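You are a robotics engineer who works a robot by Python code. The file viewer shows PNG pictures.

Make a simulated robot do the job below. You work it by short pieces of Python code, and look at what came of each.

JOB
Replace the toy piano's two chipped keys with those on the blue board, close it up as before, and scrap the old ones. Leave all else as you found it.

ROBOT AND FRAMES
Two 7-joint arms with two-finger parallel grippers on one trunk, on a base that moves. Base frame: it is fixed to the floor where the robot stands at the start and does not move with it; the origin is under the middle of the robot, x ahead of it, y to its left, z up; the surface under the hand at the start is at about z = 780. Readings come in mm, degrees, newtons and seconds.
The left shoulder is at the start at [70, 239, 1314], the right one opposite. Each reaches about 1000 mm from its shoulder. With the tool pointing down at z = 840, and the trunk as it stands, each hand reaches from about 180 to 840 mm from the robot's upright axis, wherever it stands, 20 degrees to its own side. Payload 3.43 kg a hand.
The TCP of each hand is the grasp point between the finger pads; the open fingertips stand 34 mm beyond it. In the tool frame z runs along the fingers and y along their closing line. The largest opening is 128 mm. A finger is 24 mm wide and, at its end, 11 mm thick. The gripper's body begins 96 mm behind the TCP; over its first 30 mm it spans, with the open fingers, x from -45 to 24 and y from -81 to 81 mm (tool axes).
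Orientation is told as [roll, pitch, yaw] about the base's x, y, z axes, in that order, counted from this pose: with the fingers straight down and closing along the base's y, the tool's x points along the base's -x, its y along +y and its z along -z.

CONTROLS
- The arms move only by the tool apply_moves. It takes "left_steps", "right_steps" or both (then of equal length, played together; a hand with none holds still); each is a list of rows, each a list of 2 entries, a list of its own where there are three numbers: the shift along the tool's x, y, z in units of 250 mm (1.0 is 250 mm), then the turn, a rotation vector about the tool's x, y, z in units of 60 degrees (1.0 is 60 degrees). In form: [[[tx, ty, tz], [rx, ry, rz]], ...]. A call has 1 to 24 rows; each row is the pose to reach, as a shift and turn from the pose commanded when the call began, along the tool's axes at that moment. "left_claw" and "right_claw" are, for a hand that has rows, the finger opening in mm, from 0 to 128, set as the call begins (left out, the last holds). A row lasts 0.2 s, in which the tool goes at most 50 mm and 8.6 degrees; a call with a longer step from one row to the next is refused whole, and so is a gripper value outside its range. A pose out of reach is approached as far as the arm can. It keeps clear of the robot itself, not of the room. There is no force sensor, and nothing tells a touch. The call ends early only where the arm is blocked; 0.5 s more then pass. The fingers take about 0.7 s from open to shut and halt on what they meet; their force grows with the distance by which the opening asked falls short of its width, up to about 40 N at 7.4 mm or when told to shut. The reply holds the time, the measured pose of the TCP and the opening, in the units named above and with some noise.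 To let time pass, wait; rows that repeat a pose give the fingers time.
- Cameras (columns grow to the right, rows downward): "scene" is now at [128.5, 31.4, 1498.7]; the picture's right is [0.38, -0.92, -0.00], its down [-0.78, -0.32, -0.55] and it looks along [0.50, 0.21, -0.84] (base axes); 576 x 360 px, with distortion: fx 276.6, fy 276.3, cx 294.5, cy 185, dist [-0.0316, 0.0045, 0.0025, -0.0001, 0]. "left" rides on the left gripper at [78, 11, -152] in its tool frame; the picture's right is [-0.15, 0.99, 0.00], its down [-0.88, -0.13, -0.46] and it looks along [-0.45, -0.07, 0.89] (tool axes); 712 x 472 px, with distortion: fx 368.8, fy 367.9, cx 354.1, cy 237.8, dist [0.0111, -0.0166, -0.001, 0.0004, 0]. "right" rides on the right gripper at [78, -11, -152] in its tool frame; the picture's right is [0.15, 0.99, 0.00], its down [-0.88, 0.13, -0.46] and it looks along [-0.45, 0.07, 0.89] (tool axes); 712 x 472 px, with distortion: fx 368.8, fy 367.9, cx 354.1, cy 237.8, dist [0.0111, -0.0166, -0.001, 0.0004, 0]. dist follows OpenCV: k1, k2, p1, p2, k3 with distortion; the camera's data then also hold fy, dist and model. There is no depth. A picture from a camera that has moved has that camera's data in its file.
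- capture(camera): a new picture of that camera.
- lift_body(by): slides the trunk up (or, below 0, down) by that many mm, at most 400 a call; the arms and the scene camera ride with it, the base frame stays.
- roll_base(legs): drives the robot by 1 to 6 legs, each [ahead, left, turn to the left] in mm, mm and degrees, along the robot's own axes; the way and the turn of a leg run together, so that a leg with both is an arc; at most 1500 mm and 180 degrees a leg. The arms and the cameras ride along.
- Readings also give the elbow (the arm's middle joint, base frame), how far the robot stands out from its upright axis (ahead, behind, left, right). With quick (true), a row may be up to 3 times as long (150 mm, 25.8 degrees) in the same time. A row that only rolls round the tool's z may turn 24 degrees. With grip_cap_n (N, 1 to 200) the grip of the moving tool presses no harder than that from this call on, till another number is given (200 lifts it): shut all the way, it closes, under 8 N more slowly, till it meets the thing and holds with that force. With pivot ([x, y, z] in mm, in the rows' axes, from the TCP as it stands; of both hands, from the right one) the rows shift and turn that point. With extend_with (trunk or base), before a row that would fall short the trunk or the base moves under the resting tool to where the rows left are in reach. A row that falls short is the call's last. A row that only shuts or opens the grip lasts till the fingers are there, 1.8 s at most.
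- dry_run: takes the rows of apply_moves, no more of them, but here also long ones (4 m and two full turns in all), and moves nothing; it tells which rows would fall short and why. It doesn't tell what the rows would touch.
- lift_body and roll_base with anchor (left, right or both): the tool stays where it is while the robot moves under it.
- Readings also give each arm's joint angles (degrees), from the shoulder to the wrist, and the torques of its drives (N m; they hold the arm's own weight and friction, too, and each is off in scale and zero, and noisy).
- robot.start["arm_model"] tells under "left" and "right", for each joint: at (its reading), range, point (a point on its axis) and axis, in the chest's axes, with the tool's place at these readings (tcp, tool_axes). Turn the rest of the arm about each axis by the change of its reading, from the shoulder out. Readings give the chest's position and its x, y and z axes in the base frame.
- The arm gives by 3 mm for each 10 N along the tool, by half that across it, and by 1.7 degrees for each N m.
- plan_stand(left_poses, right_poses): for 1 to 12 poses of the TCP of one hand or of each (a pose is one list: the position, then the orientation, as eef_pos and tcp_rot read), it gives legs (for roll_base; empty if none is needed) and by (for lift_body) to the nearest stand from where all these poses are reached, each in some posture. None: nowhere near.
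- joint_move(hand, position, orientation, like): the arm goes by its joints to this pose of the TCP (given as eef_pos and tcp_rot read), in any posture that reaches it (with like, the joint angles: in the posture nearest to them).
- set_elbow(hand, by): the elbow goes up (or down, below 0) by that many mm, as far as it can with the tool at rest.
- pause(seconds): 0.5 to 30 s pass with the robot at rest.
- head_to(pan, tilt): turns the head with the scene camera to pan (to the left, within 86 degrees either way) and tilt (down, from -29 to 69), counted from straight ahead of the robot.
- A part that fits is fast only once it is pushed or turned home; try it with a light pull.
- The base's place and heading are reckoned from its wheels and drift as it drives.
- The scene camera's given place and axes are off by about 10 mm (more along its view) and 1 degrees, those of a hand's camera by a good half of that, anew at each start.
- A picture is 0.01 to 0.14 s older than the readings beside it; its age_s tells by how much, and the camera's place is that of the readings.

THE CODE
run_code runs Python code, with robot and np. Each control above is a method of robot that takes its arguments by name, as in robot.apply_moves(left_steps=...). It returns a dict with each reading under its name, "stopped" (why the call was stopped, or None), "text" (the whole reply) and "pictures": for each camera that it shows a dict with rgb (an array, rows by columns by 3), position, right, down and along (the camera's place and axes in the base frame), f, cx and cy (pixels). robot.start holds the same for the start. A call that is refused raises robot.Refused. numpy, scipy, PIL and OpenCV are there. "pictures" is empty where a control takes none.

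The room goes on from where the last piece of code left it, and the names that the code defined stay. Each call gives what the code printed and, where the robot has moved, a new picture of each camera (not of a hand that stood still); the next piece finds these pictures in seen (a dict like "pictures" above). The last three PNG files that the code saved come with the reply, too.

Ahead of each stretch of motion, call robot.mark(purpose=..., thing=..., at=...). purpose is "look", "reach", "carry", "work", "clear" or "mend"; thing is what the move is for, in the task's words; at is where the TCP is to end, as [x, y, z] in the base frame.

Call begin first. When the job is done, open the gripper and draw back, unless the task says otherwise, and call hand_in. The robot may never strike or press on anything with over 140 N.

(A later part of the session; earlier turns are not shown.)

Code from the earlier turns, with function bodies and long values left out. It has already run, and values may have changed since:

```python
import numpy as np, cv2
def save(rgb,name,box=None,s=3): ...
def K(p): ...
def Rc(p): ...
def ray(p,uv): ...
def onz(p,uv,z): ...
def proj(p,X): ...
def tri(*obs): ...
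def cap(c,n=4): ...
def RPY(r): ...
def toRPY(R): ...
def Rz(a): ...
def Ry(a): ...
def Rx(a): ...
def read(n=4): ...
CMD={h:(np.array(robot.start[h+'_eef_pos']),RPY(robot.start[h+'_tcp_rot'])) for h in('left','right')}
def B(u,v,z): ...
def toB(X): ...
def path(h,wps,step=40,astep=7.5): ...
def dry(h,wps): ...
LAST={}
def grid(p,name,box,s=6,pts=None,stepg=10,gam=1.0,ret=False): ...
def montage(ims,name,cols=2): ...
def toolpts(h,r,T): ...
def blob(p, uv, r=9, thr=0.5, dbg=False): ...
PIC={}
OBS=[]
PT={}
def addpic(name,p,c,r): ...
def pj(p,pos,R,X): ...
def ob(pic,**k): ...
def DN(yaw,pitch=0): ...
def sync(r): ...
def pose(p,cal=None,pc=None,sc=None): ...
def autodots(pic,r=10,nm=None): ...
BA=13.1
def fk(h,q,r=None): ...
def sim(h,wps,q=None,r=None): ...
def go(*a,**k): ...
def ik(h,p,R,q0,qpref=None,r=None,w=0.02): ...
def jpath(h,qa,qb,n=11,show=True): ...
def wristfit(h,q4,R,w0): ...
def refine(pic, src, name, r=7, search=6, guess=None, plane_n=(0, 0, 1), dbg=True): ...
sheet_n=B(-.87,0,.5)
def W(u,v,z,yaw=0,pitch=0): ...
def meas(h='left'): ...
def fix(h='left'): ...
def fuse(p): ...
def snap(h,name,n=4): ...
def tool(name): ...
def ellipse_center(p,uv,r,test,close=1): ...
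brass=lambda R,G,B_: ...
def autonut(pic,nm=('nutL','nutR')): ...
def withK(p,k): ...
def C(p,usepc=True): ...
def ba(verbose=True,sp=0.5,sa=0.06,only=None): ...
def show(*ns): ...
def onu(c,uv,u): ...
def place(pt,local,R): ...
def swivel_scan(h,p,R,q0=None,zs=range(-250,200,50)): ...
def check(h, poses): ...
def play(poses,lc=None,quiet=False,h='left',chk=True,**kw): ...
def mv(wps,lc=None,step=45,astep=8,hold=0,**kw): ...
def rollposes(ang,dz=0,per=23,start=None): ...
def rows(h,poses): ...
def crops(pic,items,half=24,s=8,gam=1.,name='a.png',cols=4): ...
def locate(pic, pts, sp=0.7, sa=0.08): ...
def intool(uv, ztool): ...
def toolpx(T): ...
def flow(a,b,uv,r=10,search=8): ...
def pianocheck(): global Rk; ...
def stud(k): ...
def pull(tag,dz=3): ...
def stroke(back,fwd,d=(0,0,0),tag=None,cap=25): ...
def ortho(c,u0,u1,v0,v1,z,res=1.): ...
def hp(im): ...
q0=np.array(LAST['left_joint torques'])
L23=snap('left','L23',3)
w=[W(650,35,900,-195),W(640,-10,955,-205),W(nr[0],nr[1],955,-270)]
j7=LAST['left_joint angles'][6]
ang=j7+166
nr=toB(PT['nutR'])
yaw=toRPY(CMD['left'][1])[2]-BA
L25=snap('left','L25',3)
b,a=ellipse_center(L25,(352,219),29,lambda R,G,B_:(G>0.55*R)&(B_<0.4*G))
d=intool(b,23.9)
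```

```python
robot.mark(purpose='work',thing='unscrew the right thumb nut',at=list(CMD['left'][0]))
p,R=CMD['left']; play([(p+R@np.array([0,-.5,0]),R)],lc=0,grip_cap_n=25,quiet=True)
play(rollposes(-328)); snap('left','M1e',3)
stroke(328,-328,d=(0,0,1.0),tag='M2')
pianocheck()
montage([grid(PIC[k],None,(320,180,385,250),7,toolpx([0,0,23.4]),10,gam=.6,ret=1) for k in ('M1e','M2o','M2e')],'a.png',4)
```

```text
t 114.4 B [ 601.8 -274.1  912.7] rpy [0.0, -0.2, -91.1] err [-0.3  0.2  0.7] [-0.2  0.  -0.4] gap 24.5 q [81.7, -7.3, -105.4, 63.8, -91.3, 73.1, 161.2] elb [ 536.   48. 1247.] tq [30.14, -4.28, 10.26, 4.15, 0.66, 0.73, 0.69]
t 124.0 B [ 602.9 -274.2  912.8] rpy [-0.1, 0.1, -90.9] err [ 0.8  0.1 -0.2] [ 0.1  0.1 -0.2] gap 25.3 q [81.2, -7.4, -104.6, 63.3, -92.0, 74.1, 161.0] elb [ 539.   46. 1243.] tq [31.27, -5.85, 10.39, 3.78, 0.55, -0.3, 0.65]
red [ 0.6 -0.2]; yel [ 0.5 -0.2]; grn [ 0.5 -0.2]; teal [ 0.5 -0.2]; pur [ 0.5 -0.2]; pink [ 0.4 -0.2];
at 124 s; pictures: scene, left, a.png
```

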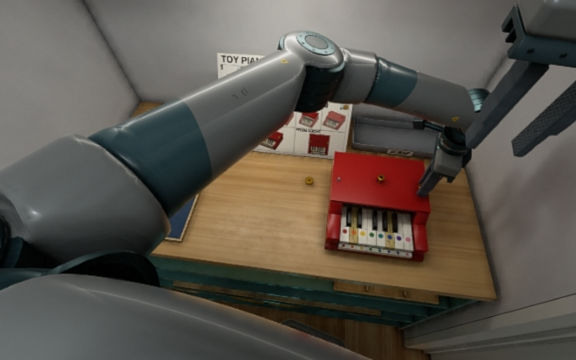

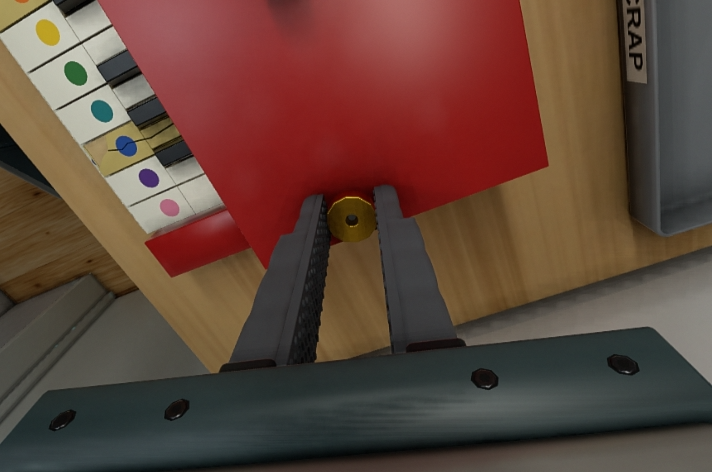

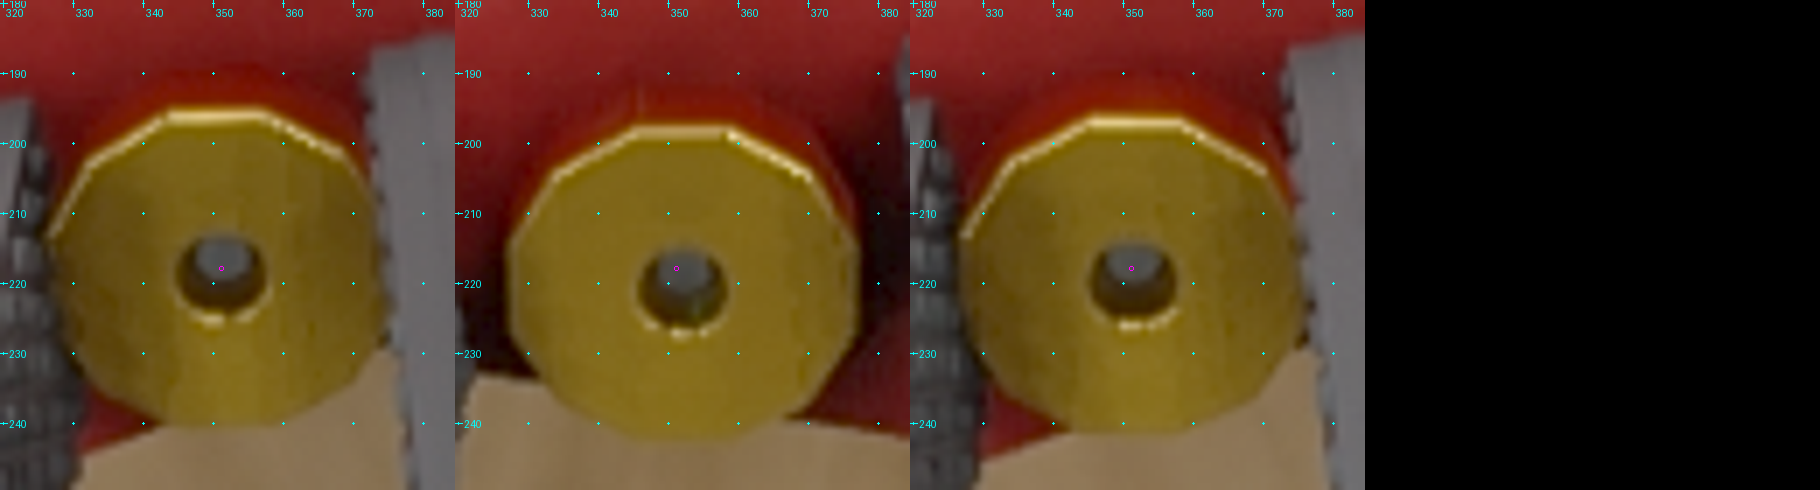

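```python
for i in(3,4,5): stroke(328,-328,d=(0,0,1.0),tag='M%d'%i)
free=pull('M5p',4); print(free)
montage([grid(PIC[k],None,(320,180,385,250),7,toolpx([0,0,23.4]),10,gam=.6,ret=1) for k in ('M3e','M4e','M5e','M5p')],'a.png',4)
```

```text
t 133.7 B [ 601.5 -274.1  914. ] rpy [0.0, 0.0, -90.9] err [-0.6  0.3  0. ] [ 0.   0.  -0.2] gap 26.2 q [81.8, -7.4, -105.4, 63.6, -91.3, 73.5, 161.3] elb [ 539.   49. 1251.] tq [28.61, -7.07, 10.27, 5.08, 0.89, -0.21, 0.72]
t 142.4 B [ 602.4 -273.   916.3] rpy [-0.1, -0.2, -90.8] err [0.2 1.3 1.3] [-0.2  0.1 -0.1] gap 24.4 q [81.7, -7.3, -104.9, 63.6, -91.5, 73.8, 161.2] elb [ 540.   46. 1248.] tq [28.15, -5.53, 9.71, 3.9, 0.49, -0.26, 0.69]
t 151.6 B [ 602.1 -274.7  915.4] rpy [-0.1, -0.2, -90.8] err [-0.  -0.4 -0.6] [-0.2  0.1 -0.1] gap 25.3 q [82.3, -7.2, -105.2, 63.9, -90.8, 73.6, 161.4] elb [ 541.   47. 1250.] tq [27.71, -4.71, 9.07, 4.37, 0.62, -0.17, 0.75]
rise by picture 1.6 by reading 1.8 dtq [ 1.4 -1.5  1.4  0.4  0.4  0.1 -0.1]
True
at 152 s; pictures: scene, left, a.png
```

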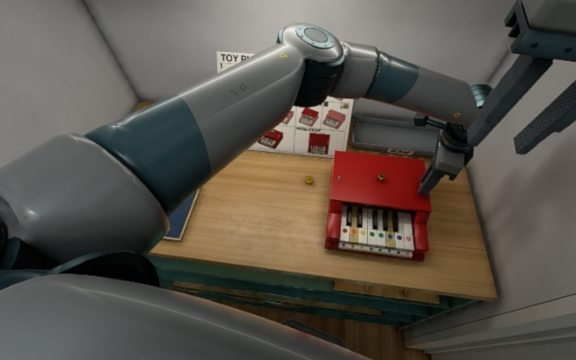

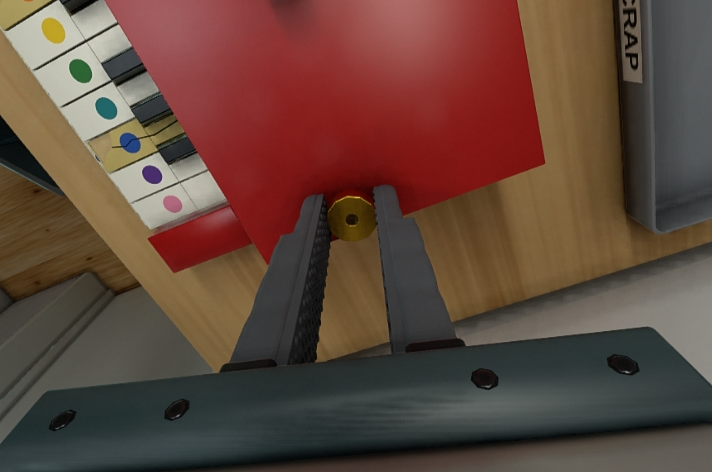

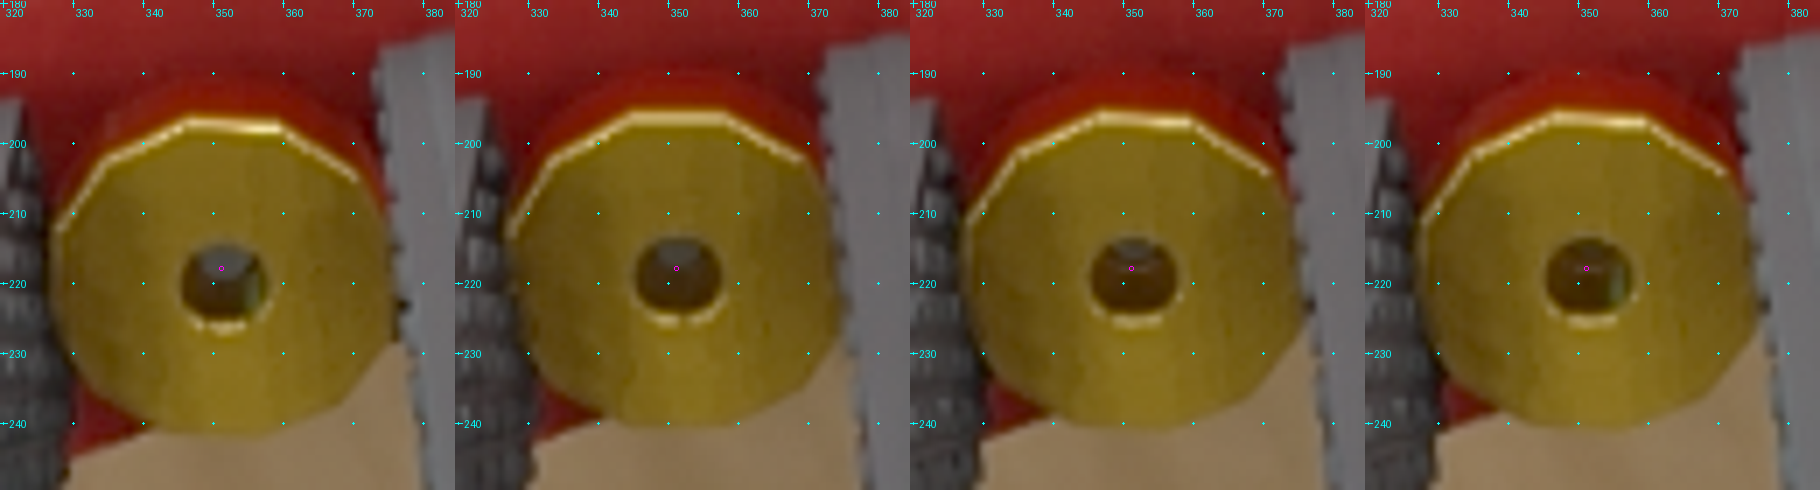

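```python
robot.mark(purpose='carry',thing='right thumb nut to the bench beside the piano',at=list(B(570,35,814)))
p,R=CMD['left']; mv([(p+[0,0,30],R)],step=10)
L26=snap('left','L26',3)
fix()
mv([W(590,-200,960,235),W(570,15,945,180),W(570,35,860,160),W(570,35,824,150)])
fix(); q0=np.array(LAST['left_joint torques'])
mv([W(570,35,814.2,150)],step=5); print(np.array(LAST['left_joint torques'])-q0)
robot.mark(purpose='clear',thing='right thumb nut on the bench',at=list(B(570,35,880)))
mv([CMD['left']],lc=42)
L27=snap('left','L27',3); NUT_R=meas()
montage([grid(L26,None,(300,160,400,260),8,proj(C(L26),PT['nutR']),10,gam=.7,ret=1),grid(L27,None,(300,160,400,260),8,None,10,gam=.7,ret=1)],'a.png')
```

```text
t 153.3 B [ 600.7 -274.4  950.8] rpy [-0.2, -0.3, -91.0] err [-1.4 -0.1  0.8] [-0.3  0.2 -0.3] gap 25.2 q [85.1, -6.4, -103.7, 66.6, -89.2, 75.7, 162.2] elb [ 546.   53. 1271.] tq [31.21, -3.34, 10.45, 4.16, 0.35, 0.19, 0.61]
t 156.7 B [570.6  36.6 825.1] rpy [-0.3, -0.3, 163.1] err [0.6 1.6 1.1] [ 0.4  0.2 -0. ] gap 24.3 q [81.8, 29.6, -120.3, 105.7, -108.4, 59.9, 66.1] elb [ 566.  321. 1242.] tq [26.32, -1.73, 9.91, 5.61, 0.2, 0.03, 0.58]
t 157.7 B [570.6  34.8 816.8] rpy [-0.1, -0.1, 163.1] err [ 0.6 -0.2  2.6] [ 0.1  0.1 -0. ] gap 24.3 q [80.7, 29.5, -120.3, 104.6, -109.0, 59.2, 65.6] elb [ 566.  322. 1237.] tq [22.67, -3.48, 8.79, 4.77, 0.14, -0.78, 0.68]
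[-3.65 -1.75 -1.12 -0.84 -0.06 -0.81  0.1 ]
t 158.3 B [569.7  33.9 813.4] rpy [0.3, 0.1, 163.1] err [-0.3 -1.1 -0.8] [-0.3 -0.  -0. ] gap 42.2 q [80.5, 29.6, -120.3, 104.6, -109.4, 58.9, 65.7] elb [ 562.  322. 1235.] tq [24.71, -1.09, 9.15, 4.73, 0.12, -0.32, 0.62]
at 158 s; pictures: scene, left, a.png
```

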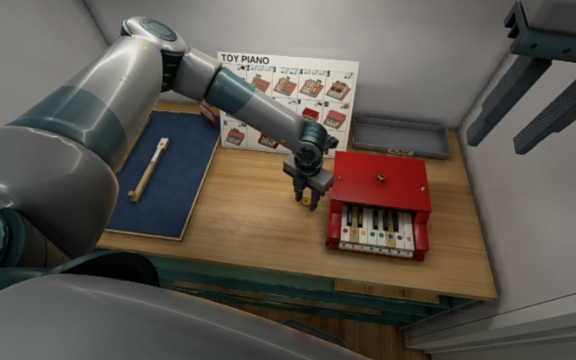

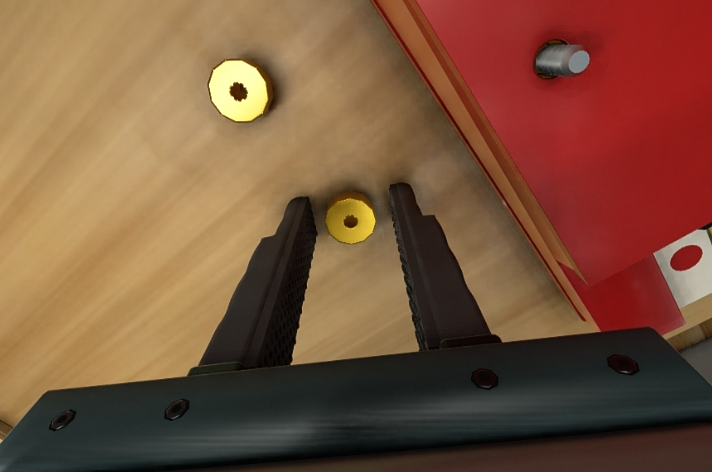

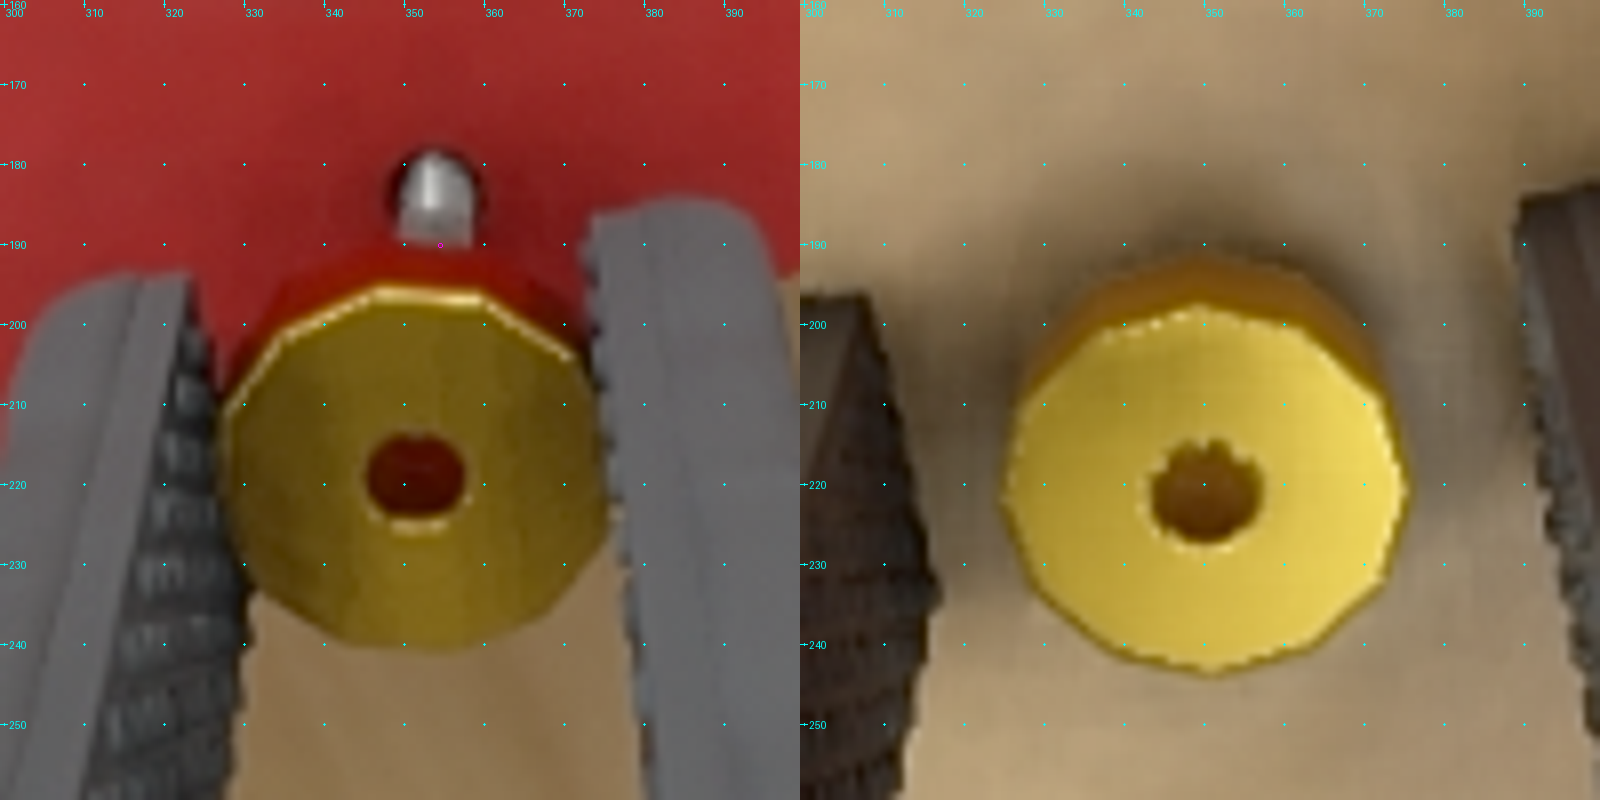

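```python
kn=toB(PT['knob']); robot.mark(purpose='reach',thing="the piano's lid, by its knob",at=list(B(kn[0],kn[1],911)))
fix(); mv([W(570,35,900,135),W(580,0,950,110),W(kn[0],kn[1],945,0)],lc=34)
L28=snap('left','L28',4)
PT['studL']=PT['nutL']-[0,0,2];PT['studR']=PT['nutR']-[0,0,2]
crops('L28',['studL','studR','knob','lidFL','lidFR','lidBL','lidBR'],half=24,s=9,gam=.7)
```

```text
t 162.8 B [ 618.  -161.9  945.3] rpy [0.2, -0.2, 12.9] err [ 0.  -0.3  0.3] [ 0.2 -0.1 -0.2] gap 34.0 q [91.1, 7.2, -112.9, 84.3, -86.9, 67.6, -90.8] elb [ 578.  153. 1309.] tq [29.43, -3.09, 11.32, 3.02, 0.38, 0.17, 0.7]
at 163 s; pictures: scene, left, a.png
```

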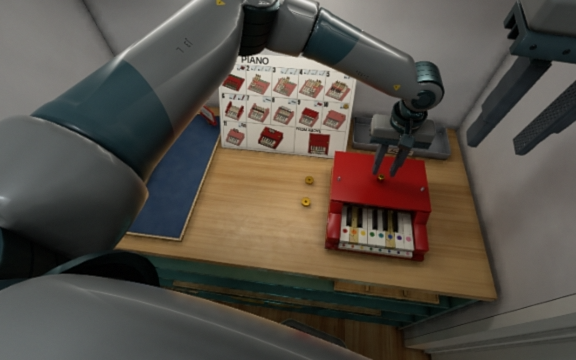

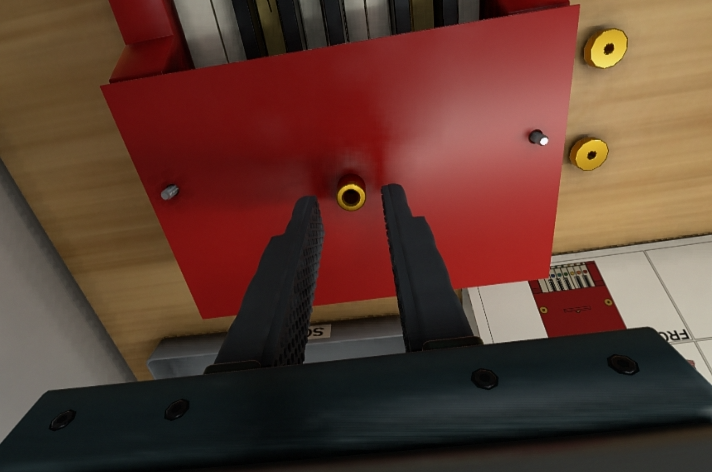

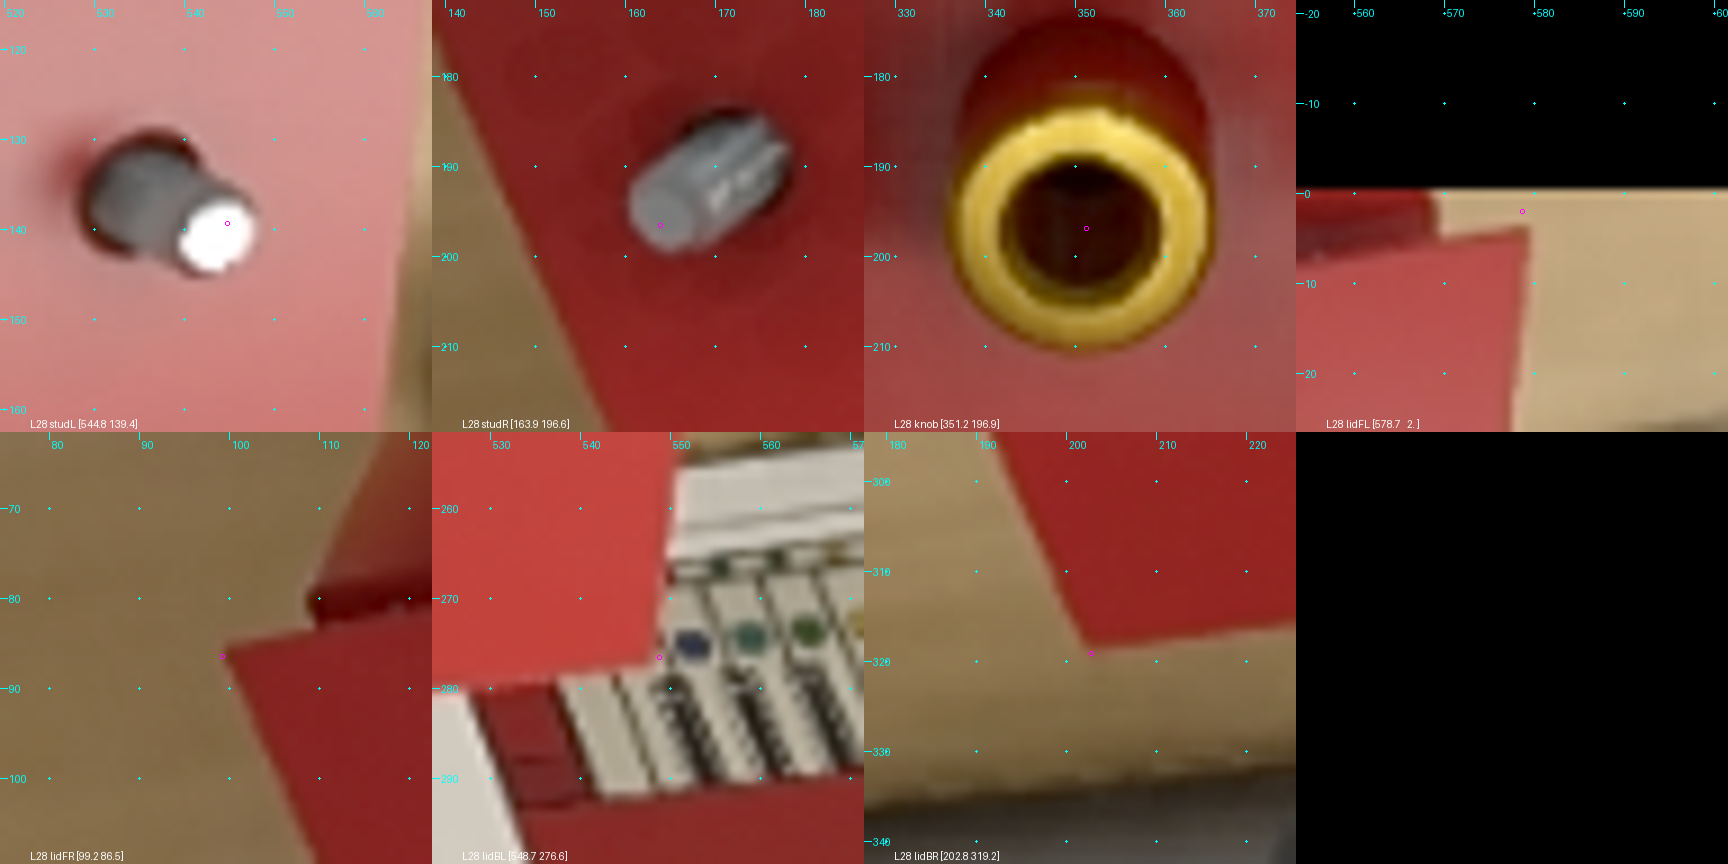

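```python
ob('L28',knob=(350.7,197.1),lidFL=(579.6,3.8),lidFR=(99.2,85.7),lidBL=(547.8,277.3),lidBR=(202.4,318.7),studL=(543.7,140.6),studR=(164,196))
ob('L27',studL=(579,61.5))
refine('L28','L15','s2',r=5,plane_n=sheet_n);refine('L28','L15','s3',r=5,plane_n=sheet_n)
locate('L28',{n:[o[2] for o in OBS if o[0]=='L28' and o[1]==n][0] for n in('knob','lidFL','lidFR','lidBL','lidBR')})
CMD['left']=tool('L28'); print(toB(CMD['left'][0]))
G_lid=W(kn[0],kn[1],911.5,0)
mv([G_lid],step=17,lc=28)
mv([G_lid],lc=0,grip_cap_n=30)
L29=snap('left','L29',4); LID_meas=meas()
robot.mark(purpose='carry',thing="the piano's lid to the free part of the bench",at=list(B(645,205,822)))
mv([W(kn[0],kn[1],920,0)],step=4.5)
L30=snap('left','L30',4)
montage([grid(PIC[k],None,b,8,None,10,gam=.7,ret=1) for k in('L29','L30') for b in((115,195,185,255),(535,135,605,195),(315,185,385,245))],'a.png',3)
```

```text
L28 s2 [-1.5  0. ] 0.97; L28 s3 [-1.75  0.  ] 0.97; L28 pc [ 0.03  0.05 -0.2  -0.38 -0.11 -0.07] res [ 0.4  0.1 -0.5 -0.4  0.1  0.2  0.3  0.1 -0.2  0.1]
[ 617.92498529 -161.34716066  944.91916119]
t 164.1 B [ 618.6 -160.4  911.1] rpy [-0.1, 0.1, 13.3] err [ 0.7  1.2 -0.4] [-0.1  0.1  0.2] gap 28.1 q [88.0, 6.6, -113.9, 82.2, -88.8, 65.6, -91.0] elb [ 576.  147. 1287.] tq [29.9, -3.25, 11.12, 3.26, 0.21, 0.17, 0.66]
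t 165.1 B [ 619.2 -160.4  911.1] rpy [0.0, 0.3, 13.2] err [ 1.2  1.2 -0.4] [-0.1  0.3  0.1] gap 17.9 q [88.0, 6.6, -113.9, 82.0, -88.6, 65.8, -91.3] elb [ 576.  147. 1285.] tq [30.23, -2.57, 10.17, 2.92, 0.23, 0.3, 0.75]
t 166.1 B [ 619.6 -160.4  918.5] rpy [0.0, 0.2, 13.4] err [ 1.6  1.2 -1.5] [-0.   0.2  0.3] gap 17.9 q [88.7, 6.8, -113.5, 82.6, -88.2, 66.3, -91.2] elb [ 578.  150. 1289.] tq [31.62, -2.19, 11.33, 2.71, 0.34, 0.17, 0.55]
at 166 s; pictures: scene, left, a.png
```

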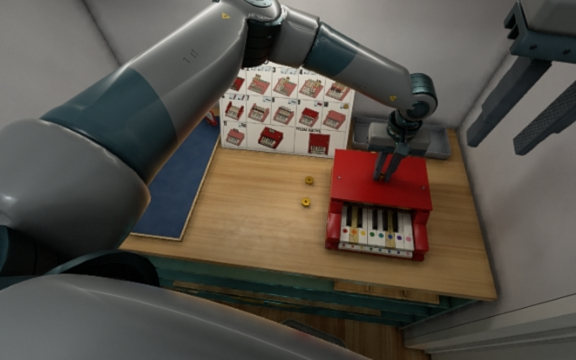

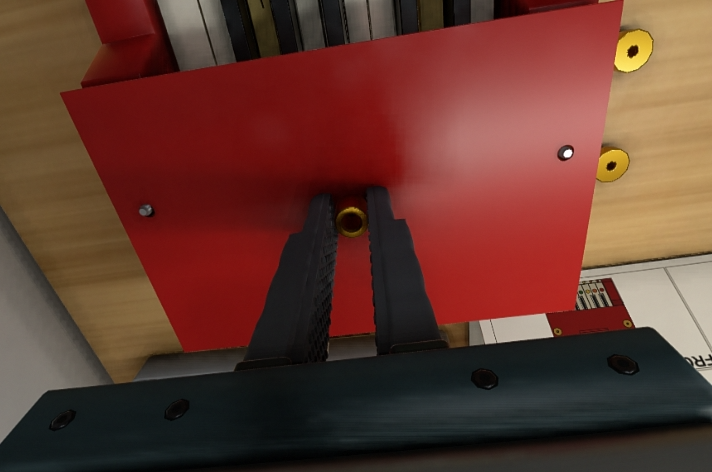

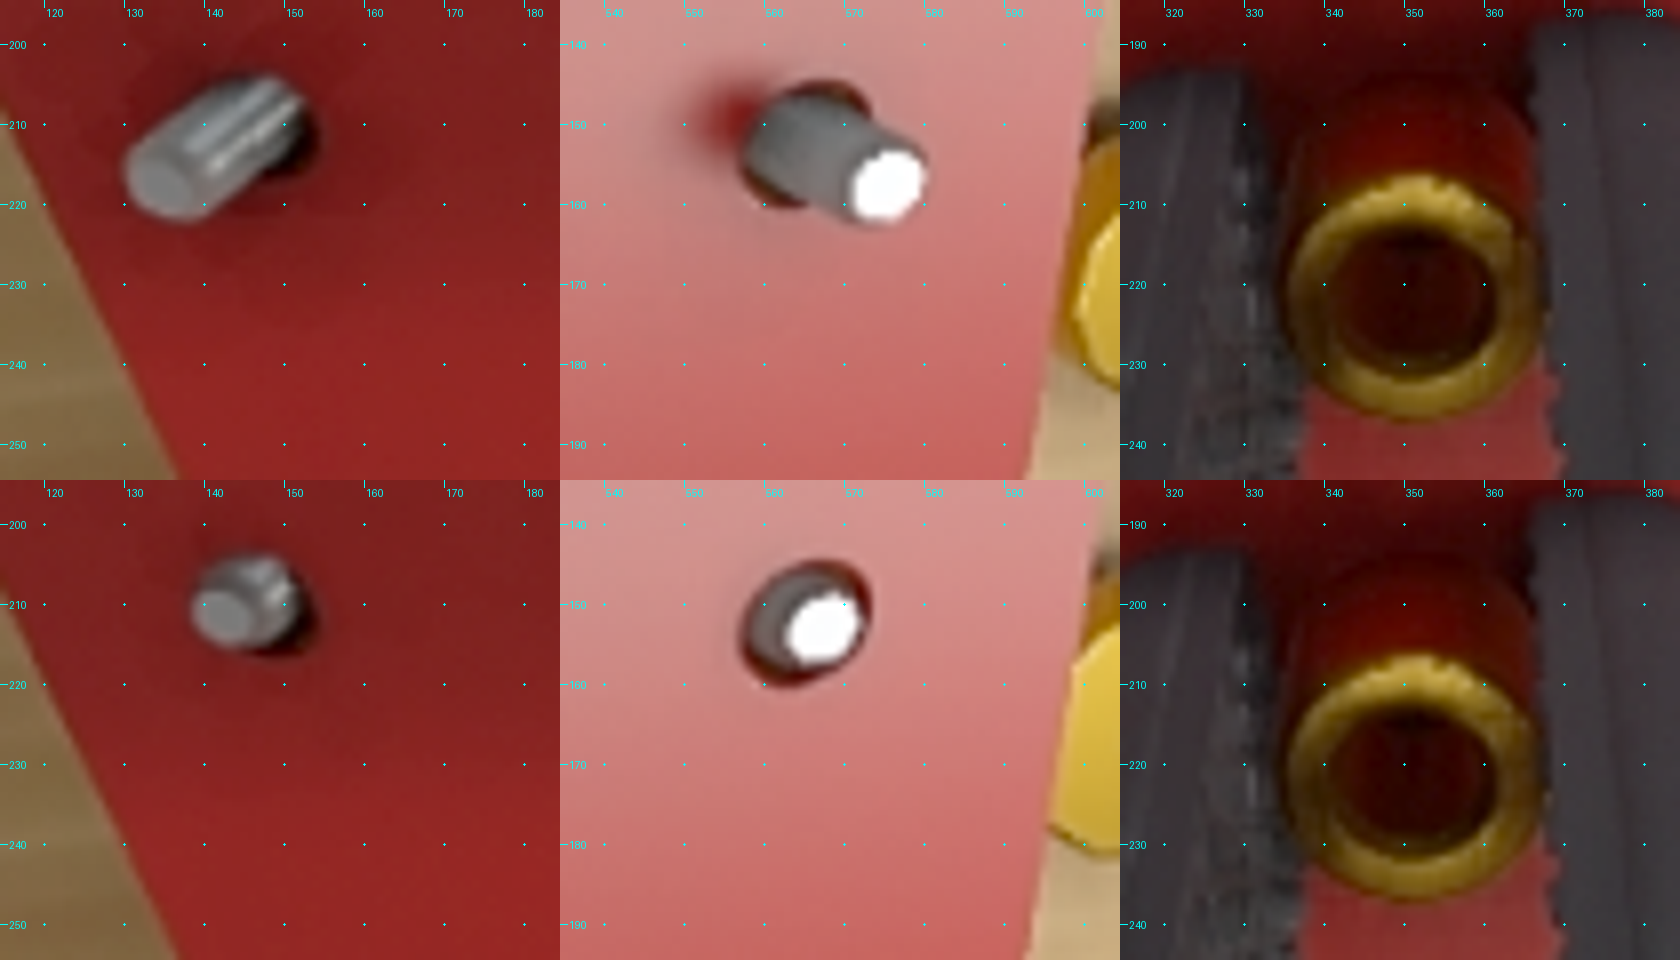

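```python
mv([W(kn[0],kn[1],930,0)],step=5)
L31=snap('left','L31',4)
mv([W(kn[0],kn[1],958,0)],step=15)
S8=snap('scene','S8',4); L32=snap('left','L32',4)
montage([grid(S8,None,(300,130,460,270),6,None,20,gam=.7,ret=1),grid(L31,None,(115,180,185,250),8,None,10,gam=.7,ret=1)],'a.png',2)
```

```text
t 167.1 B [ 619.1 -162.1  928. ] rpy [0.0, 0.3, 13.4] err [ 1.1 -0.6 -2. ] [-0.1  0.3  0.3] gap 17.9 q [89.4, 7.0, -113.0, 83.1, -87.6, 67.0, -91.1] elb [ 574.  149. 1296.] tq [31.46, -2.38, 11.53, 3.03, 0.32, 0.14, 0.61]
t 168.0 B [ 619.2 -162.1  957.7] rpy [0.0, 0.2, 13.4] err [ 1.2 -0.5 -0.3] [-0.   0.2  0.3] gap 17.9 q [91.7, 7.5, -111.6, 84.4, -86.0, 68.9, -91.0] elb [ 575.  153. 1315.] tq [31.94, -1.94, 11.49, 2.84, 0.34, 0.13, 0.61]
at 168 s; pictures: scene, left, a.png
```

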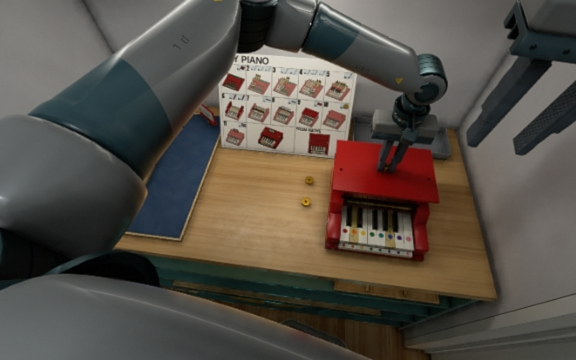

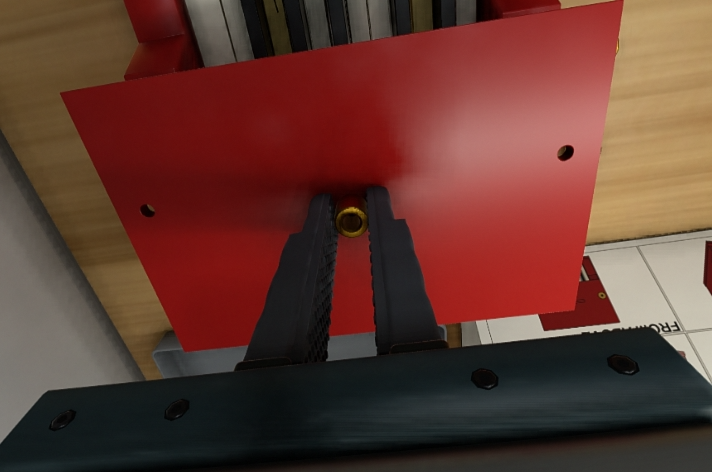

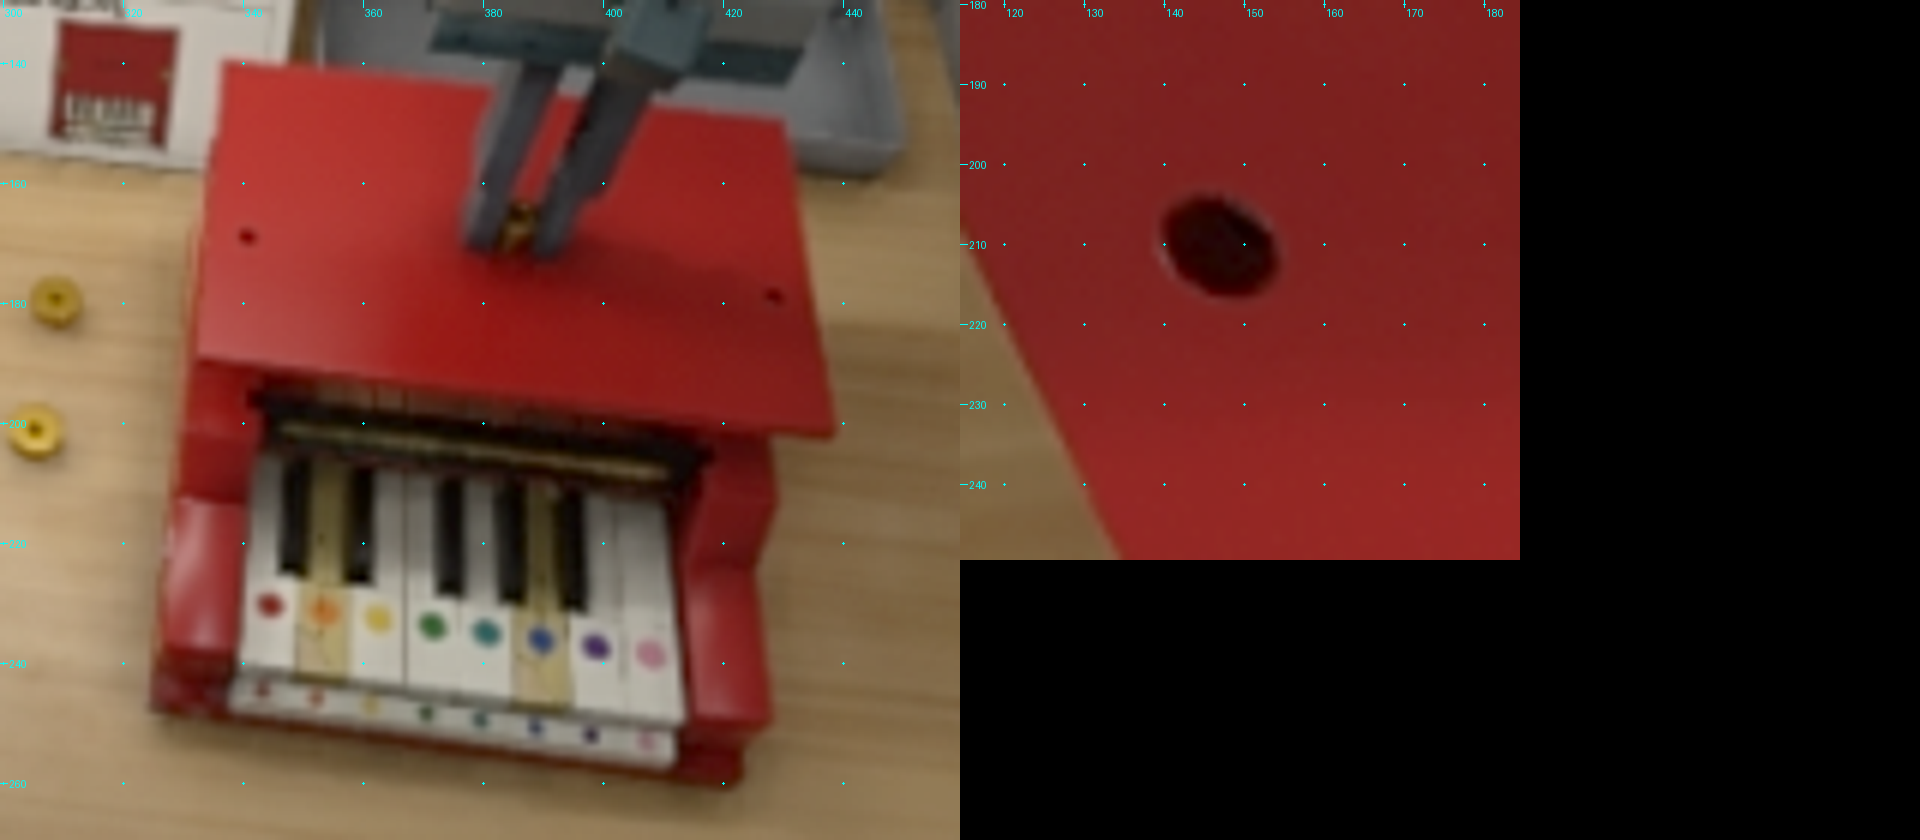

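```python
fix(); w=[W(630,120,955,0),W(640,205,890,0),W(640,205,832,0)]; sim('left',w); mv(w,step=40)
fix(); q0=np.array(LAST['left_joint torques'])
mv([W(640,205,821.5,0)],step=5); print(np.array(LAST['left_joint torques'])-q0)
L33=snap('left','L33',4); R9=snap('right','R9',8); S9=snap('scene','S9',8)
montage([grid(R9,None,(280,70,480,270),4,None,20,gam=.8,ret=1),grid(S9,None,(310,135,445,270),6,None,20,gam=.8,ret=1)],'a.png',2)
```

```text
left elbow v extreme 461.0 worst swivel 488.0 miss 0.0 dist 597.0 q end [  85.   48. -124.  100. -101.   54. -110.]
t 171.9 B [642.  205.6 832.5] rpy [-0.1, 0.0, 12.7] err [2.  0.6 0.5] [-0.1 -0.  -0.4] gap 17.9 q [85.9, 47.7, -124.7, 100.7, -101.7, 53.5, -109.6] elb [ 517.  450. 1275.] tq [25.09, -1.9, 10.1, 4.52, 0.35, 0.09, 0.7]
t 172.8 B [639.9 204.9 823.1] rpy [-0.1, 0.0, 13.2] err [-0.1 -0.1  1.6] [-0.1 -0.   0.1] gap 17.9 q [84.8, 47.2, -124.7, 99.7, -102.1, 52.9, -109.1] elb [ 521.  441. 1268.] tq [22.7, -2.98, 9.92, 5.07, 0.39, -0.25, 0.7]
[-2.39 -1.08 -0.18  0.55  0.04 -0.34  0.  ]
at 173 s; pictures: scene, left, a.png
```

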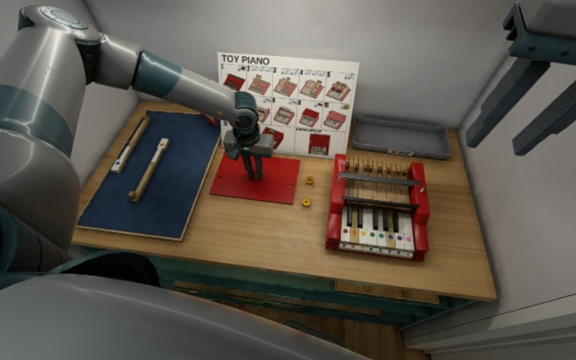

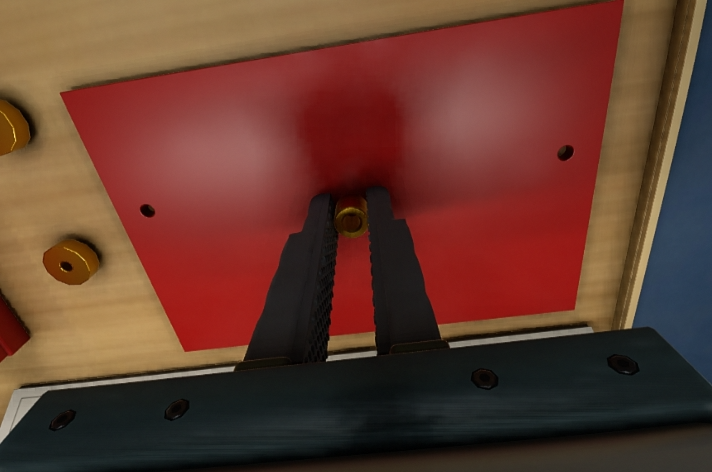

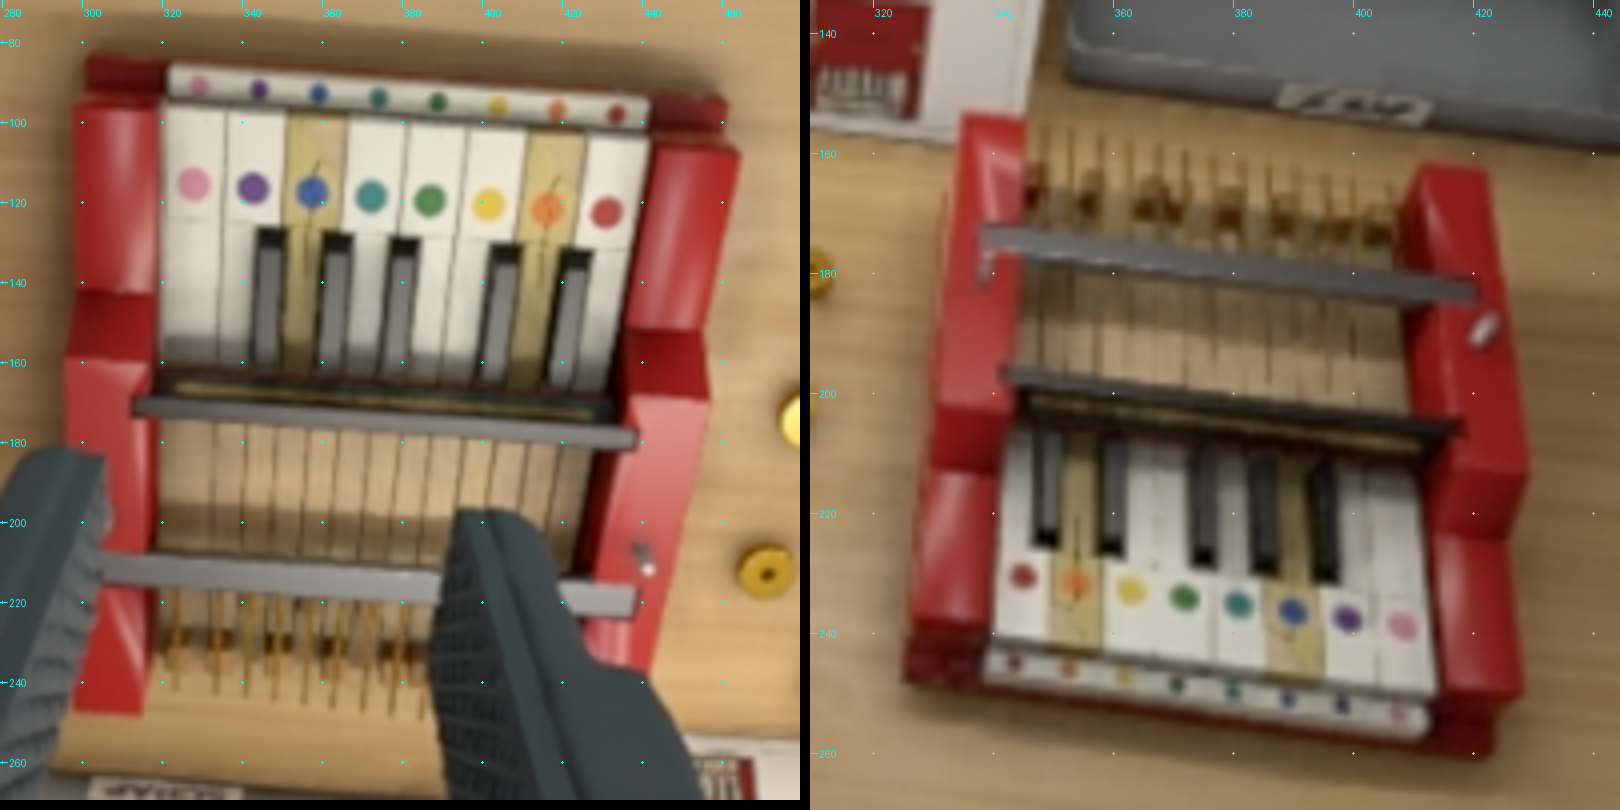

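```python
robot.mark(purpose='clear',thing="the piano's lid on the bench",at=list(B(640,205,880)))
mv([CMD['left']],lc=36); LID_down=meas(); L34=snap('left','L34',3)
robot.mark(purpose='reach',thing='tone bar',at=list(B(625,-161,895)))
mv([W(640,205,870,0),W(630,20,965,10),W(600,-150,975,20)])
L35=snap('left','L35',8)
grid(L35,'a.png',(120,0,600,330),4,None,20,gam=.8)
```

```text
t 173.5 B [640.6 203.2 821.9] rpy [0.0, -0.3, 13.0] err [ 0.6 -1.8  0.4] [ 0.1 -0.3 -0.1] gap 35.7 q [84.7, 47.1, -124.7, 100.0, -102.8, 52.8, -108.5] elb [ 521.  441. 1268.] tq [22.54, -2.33, 7.93, 4.8, 0.72, 0.11, 0.75]
t 177.3 B [ 599.1 -150.2  973. ] rpy [0.0, 0.1, 33.1] err [-0.9 -0.2 -2. ] [-0.1  0.1 -0. ] gap 35.7 q [93.6, 9.5, -111.3, 90.8, -86.7, 69.1, -67.0] elb [ 579.  168. 1328.] tq [29.4, -1.7, 10.5, 3.55, 0.16, -0.05, 0.71]
at 177 s; pictures: scene, left, a.png
```

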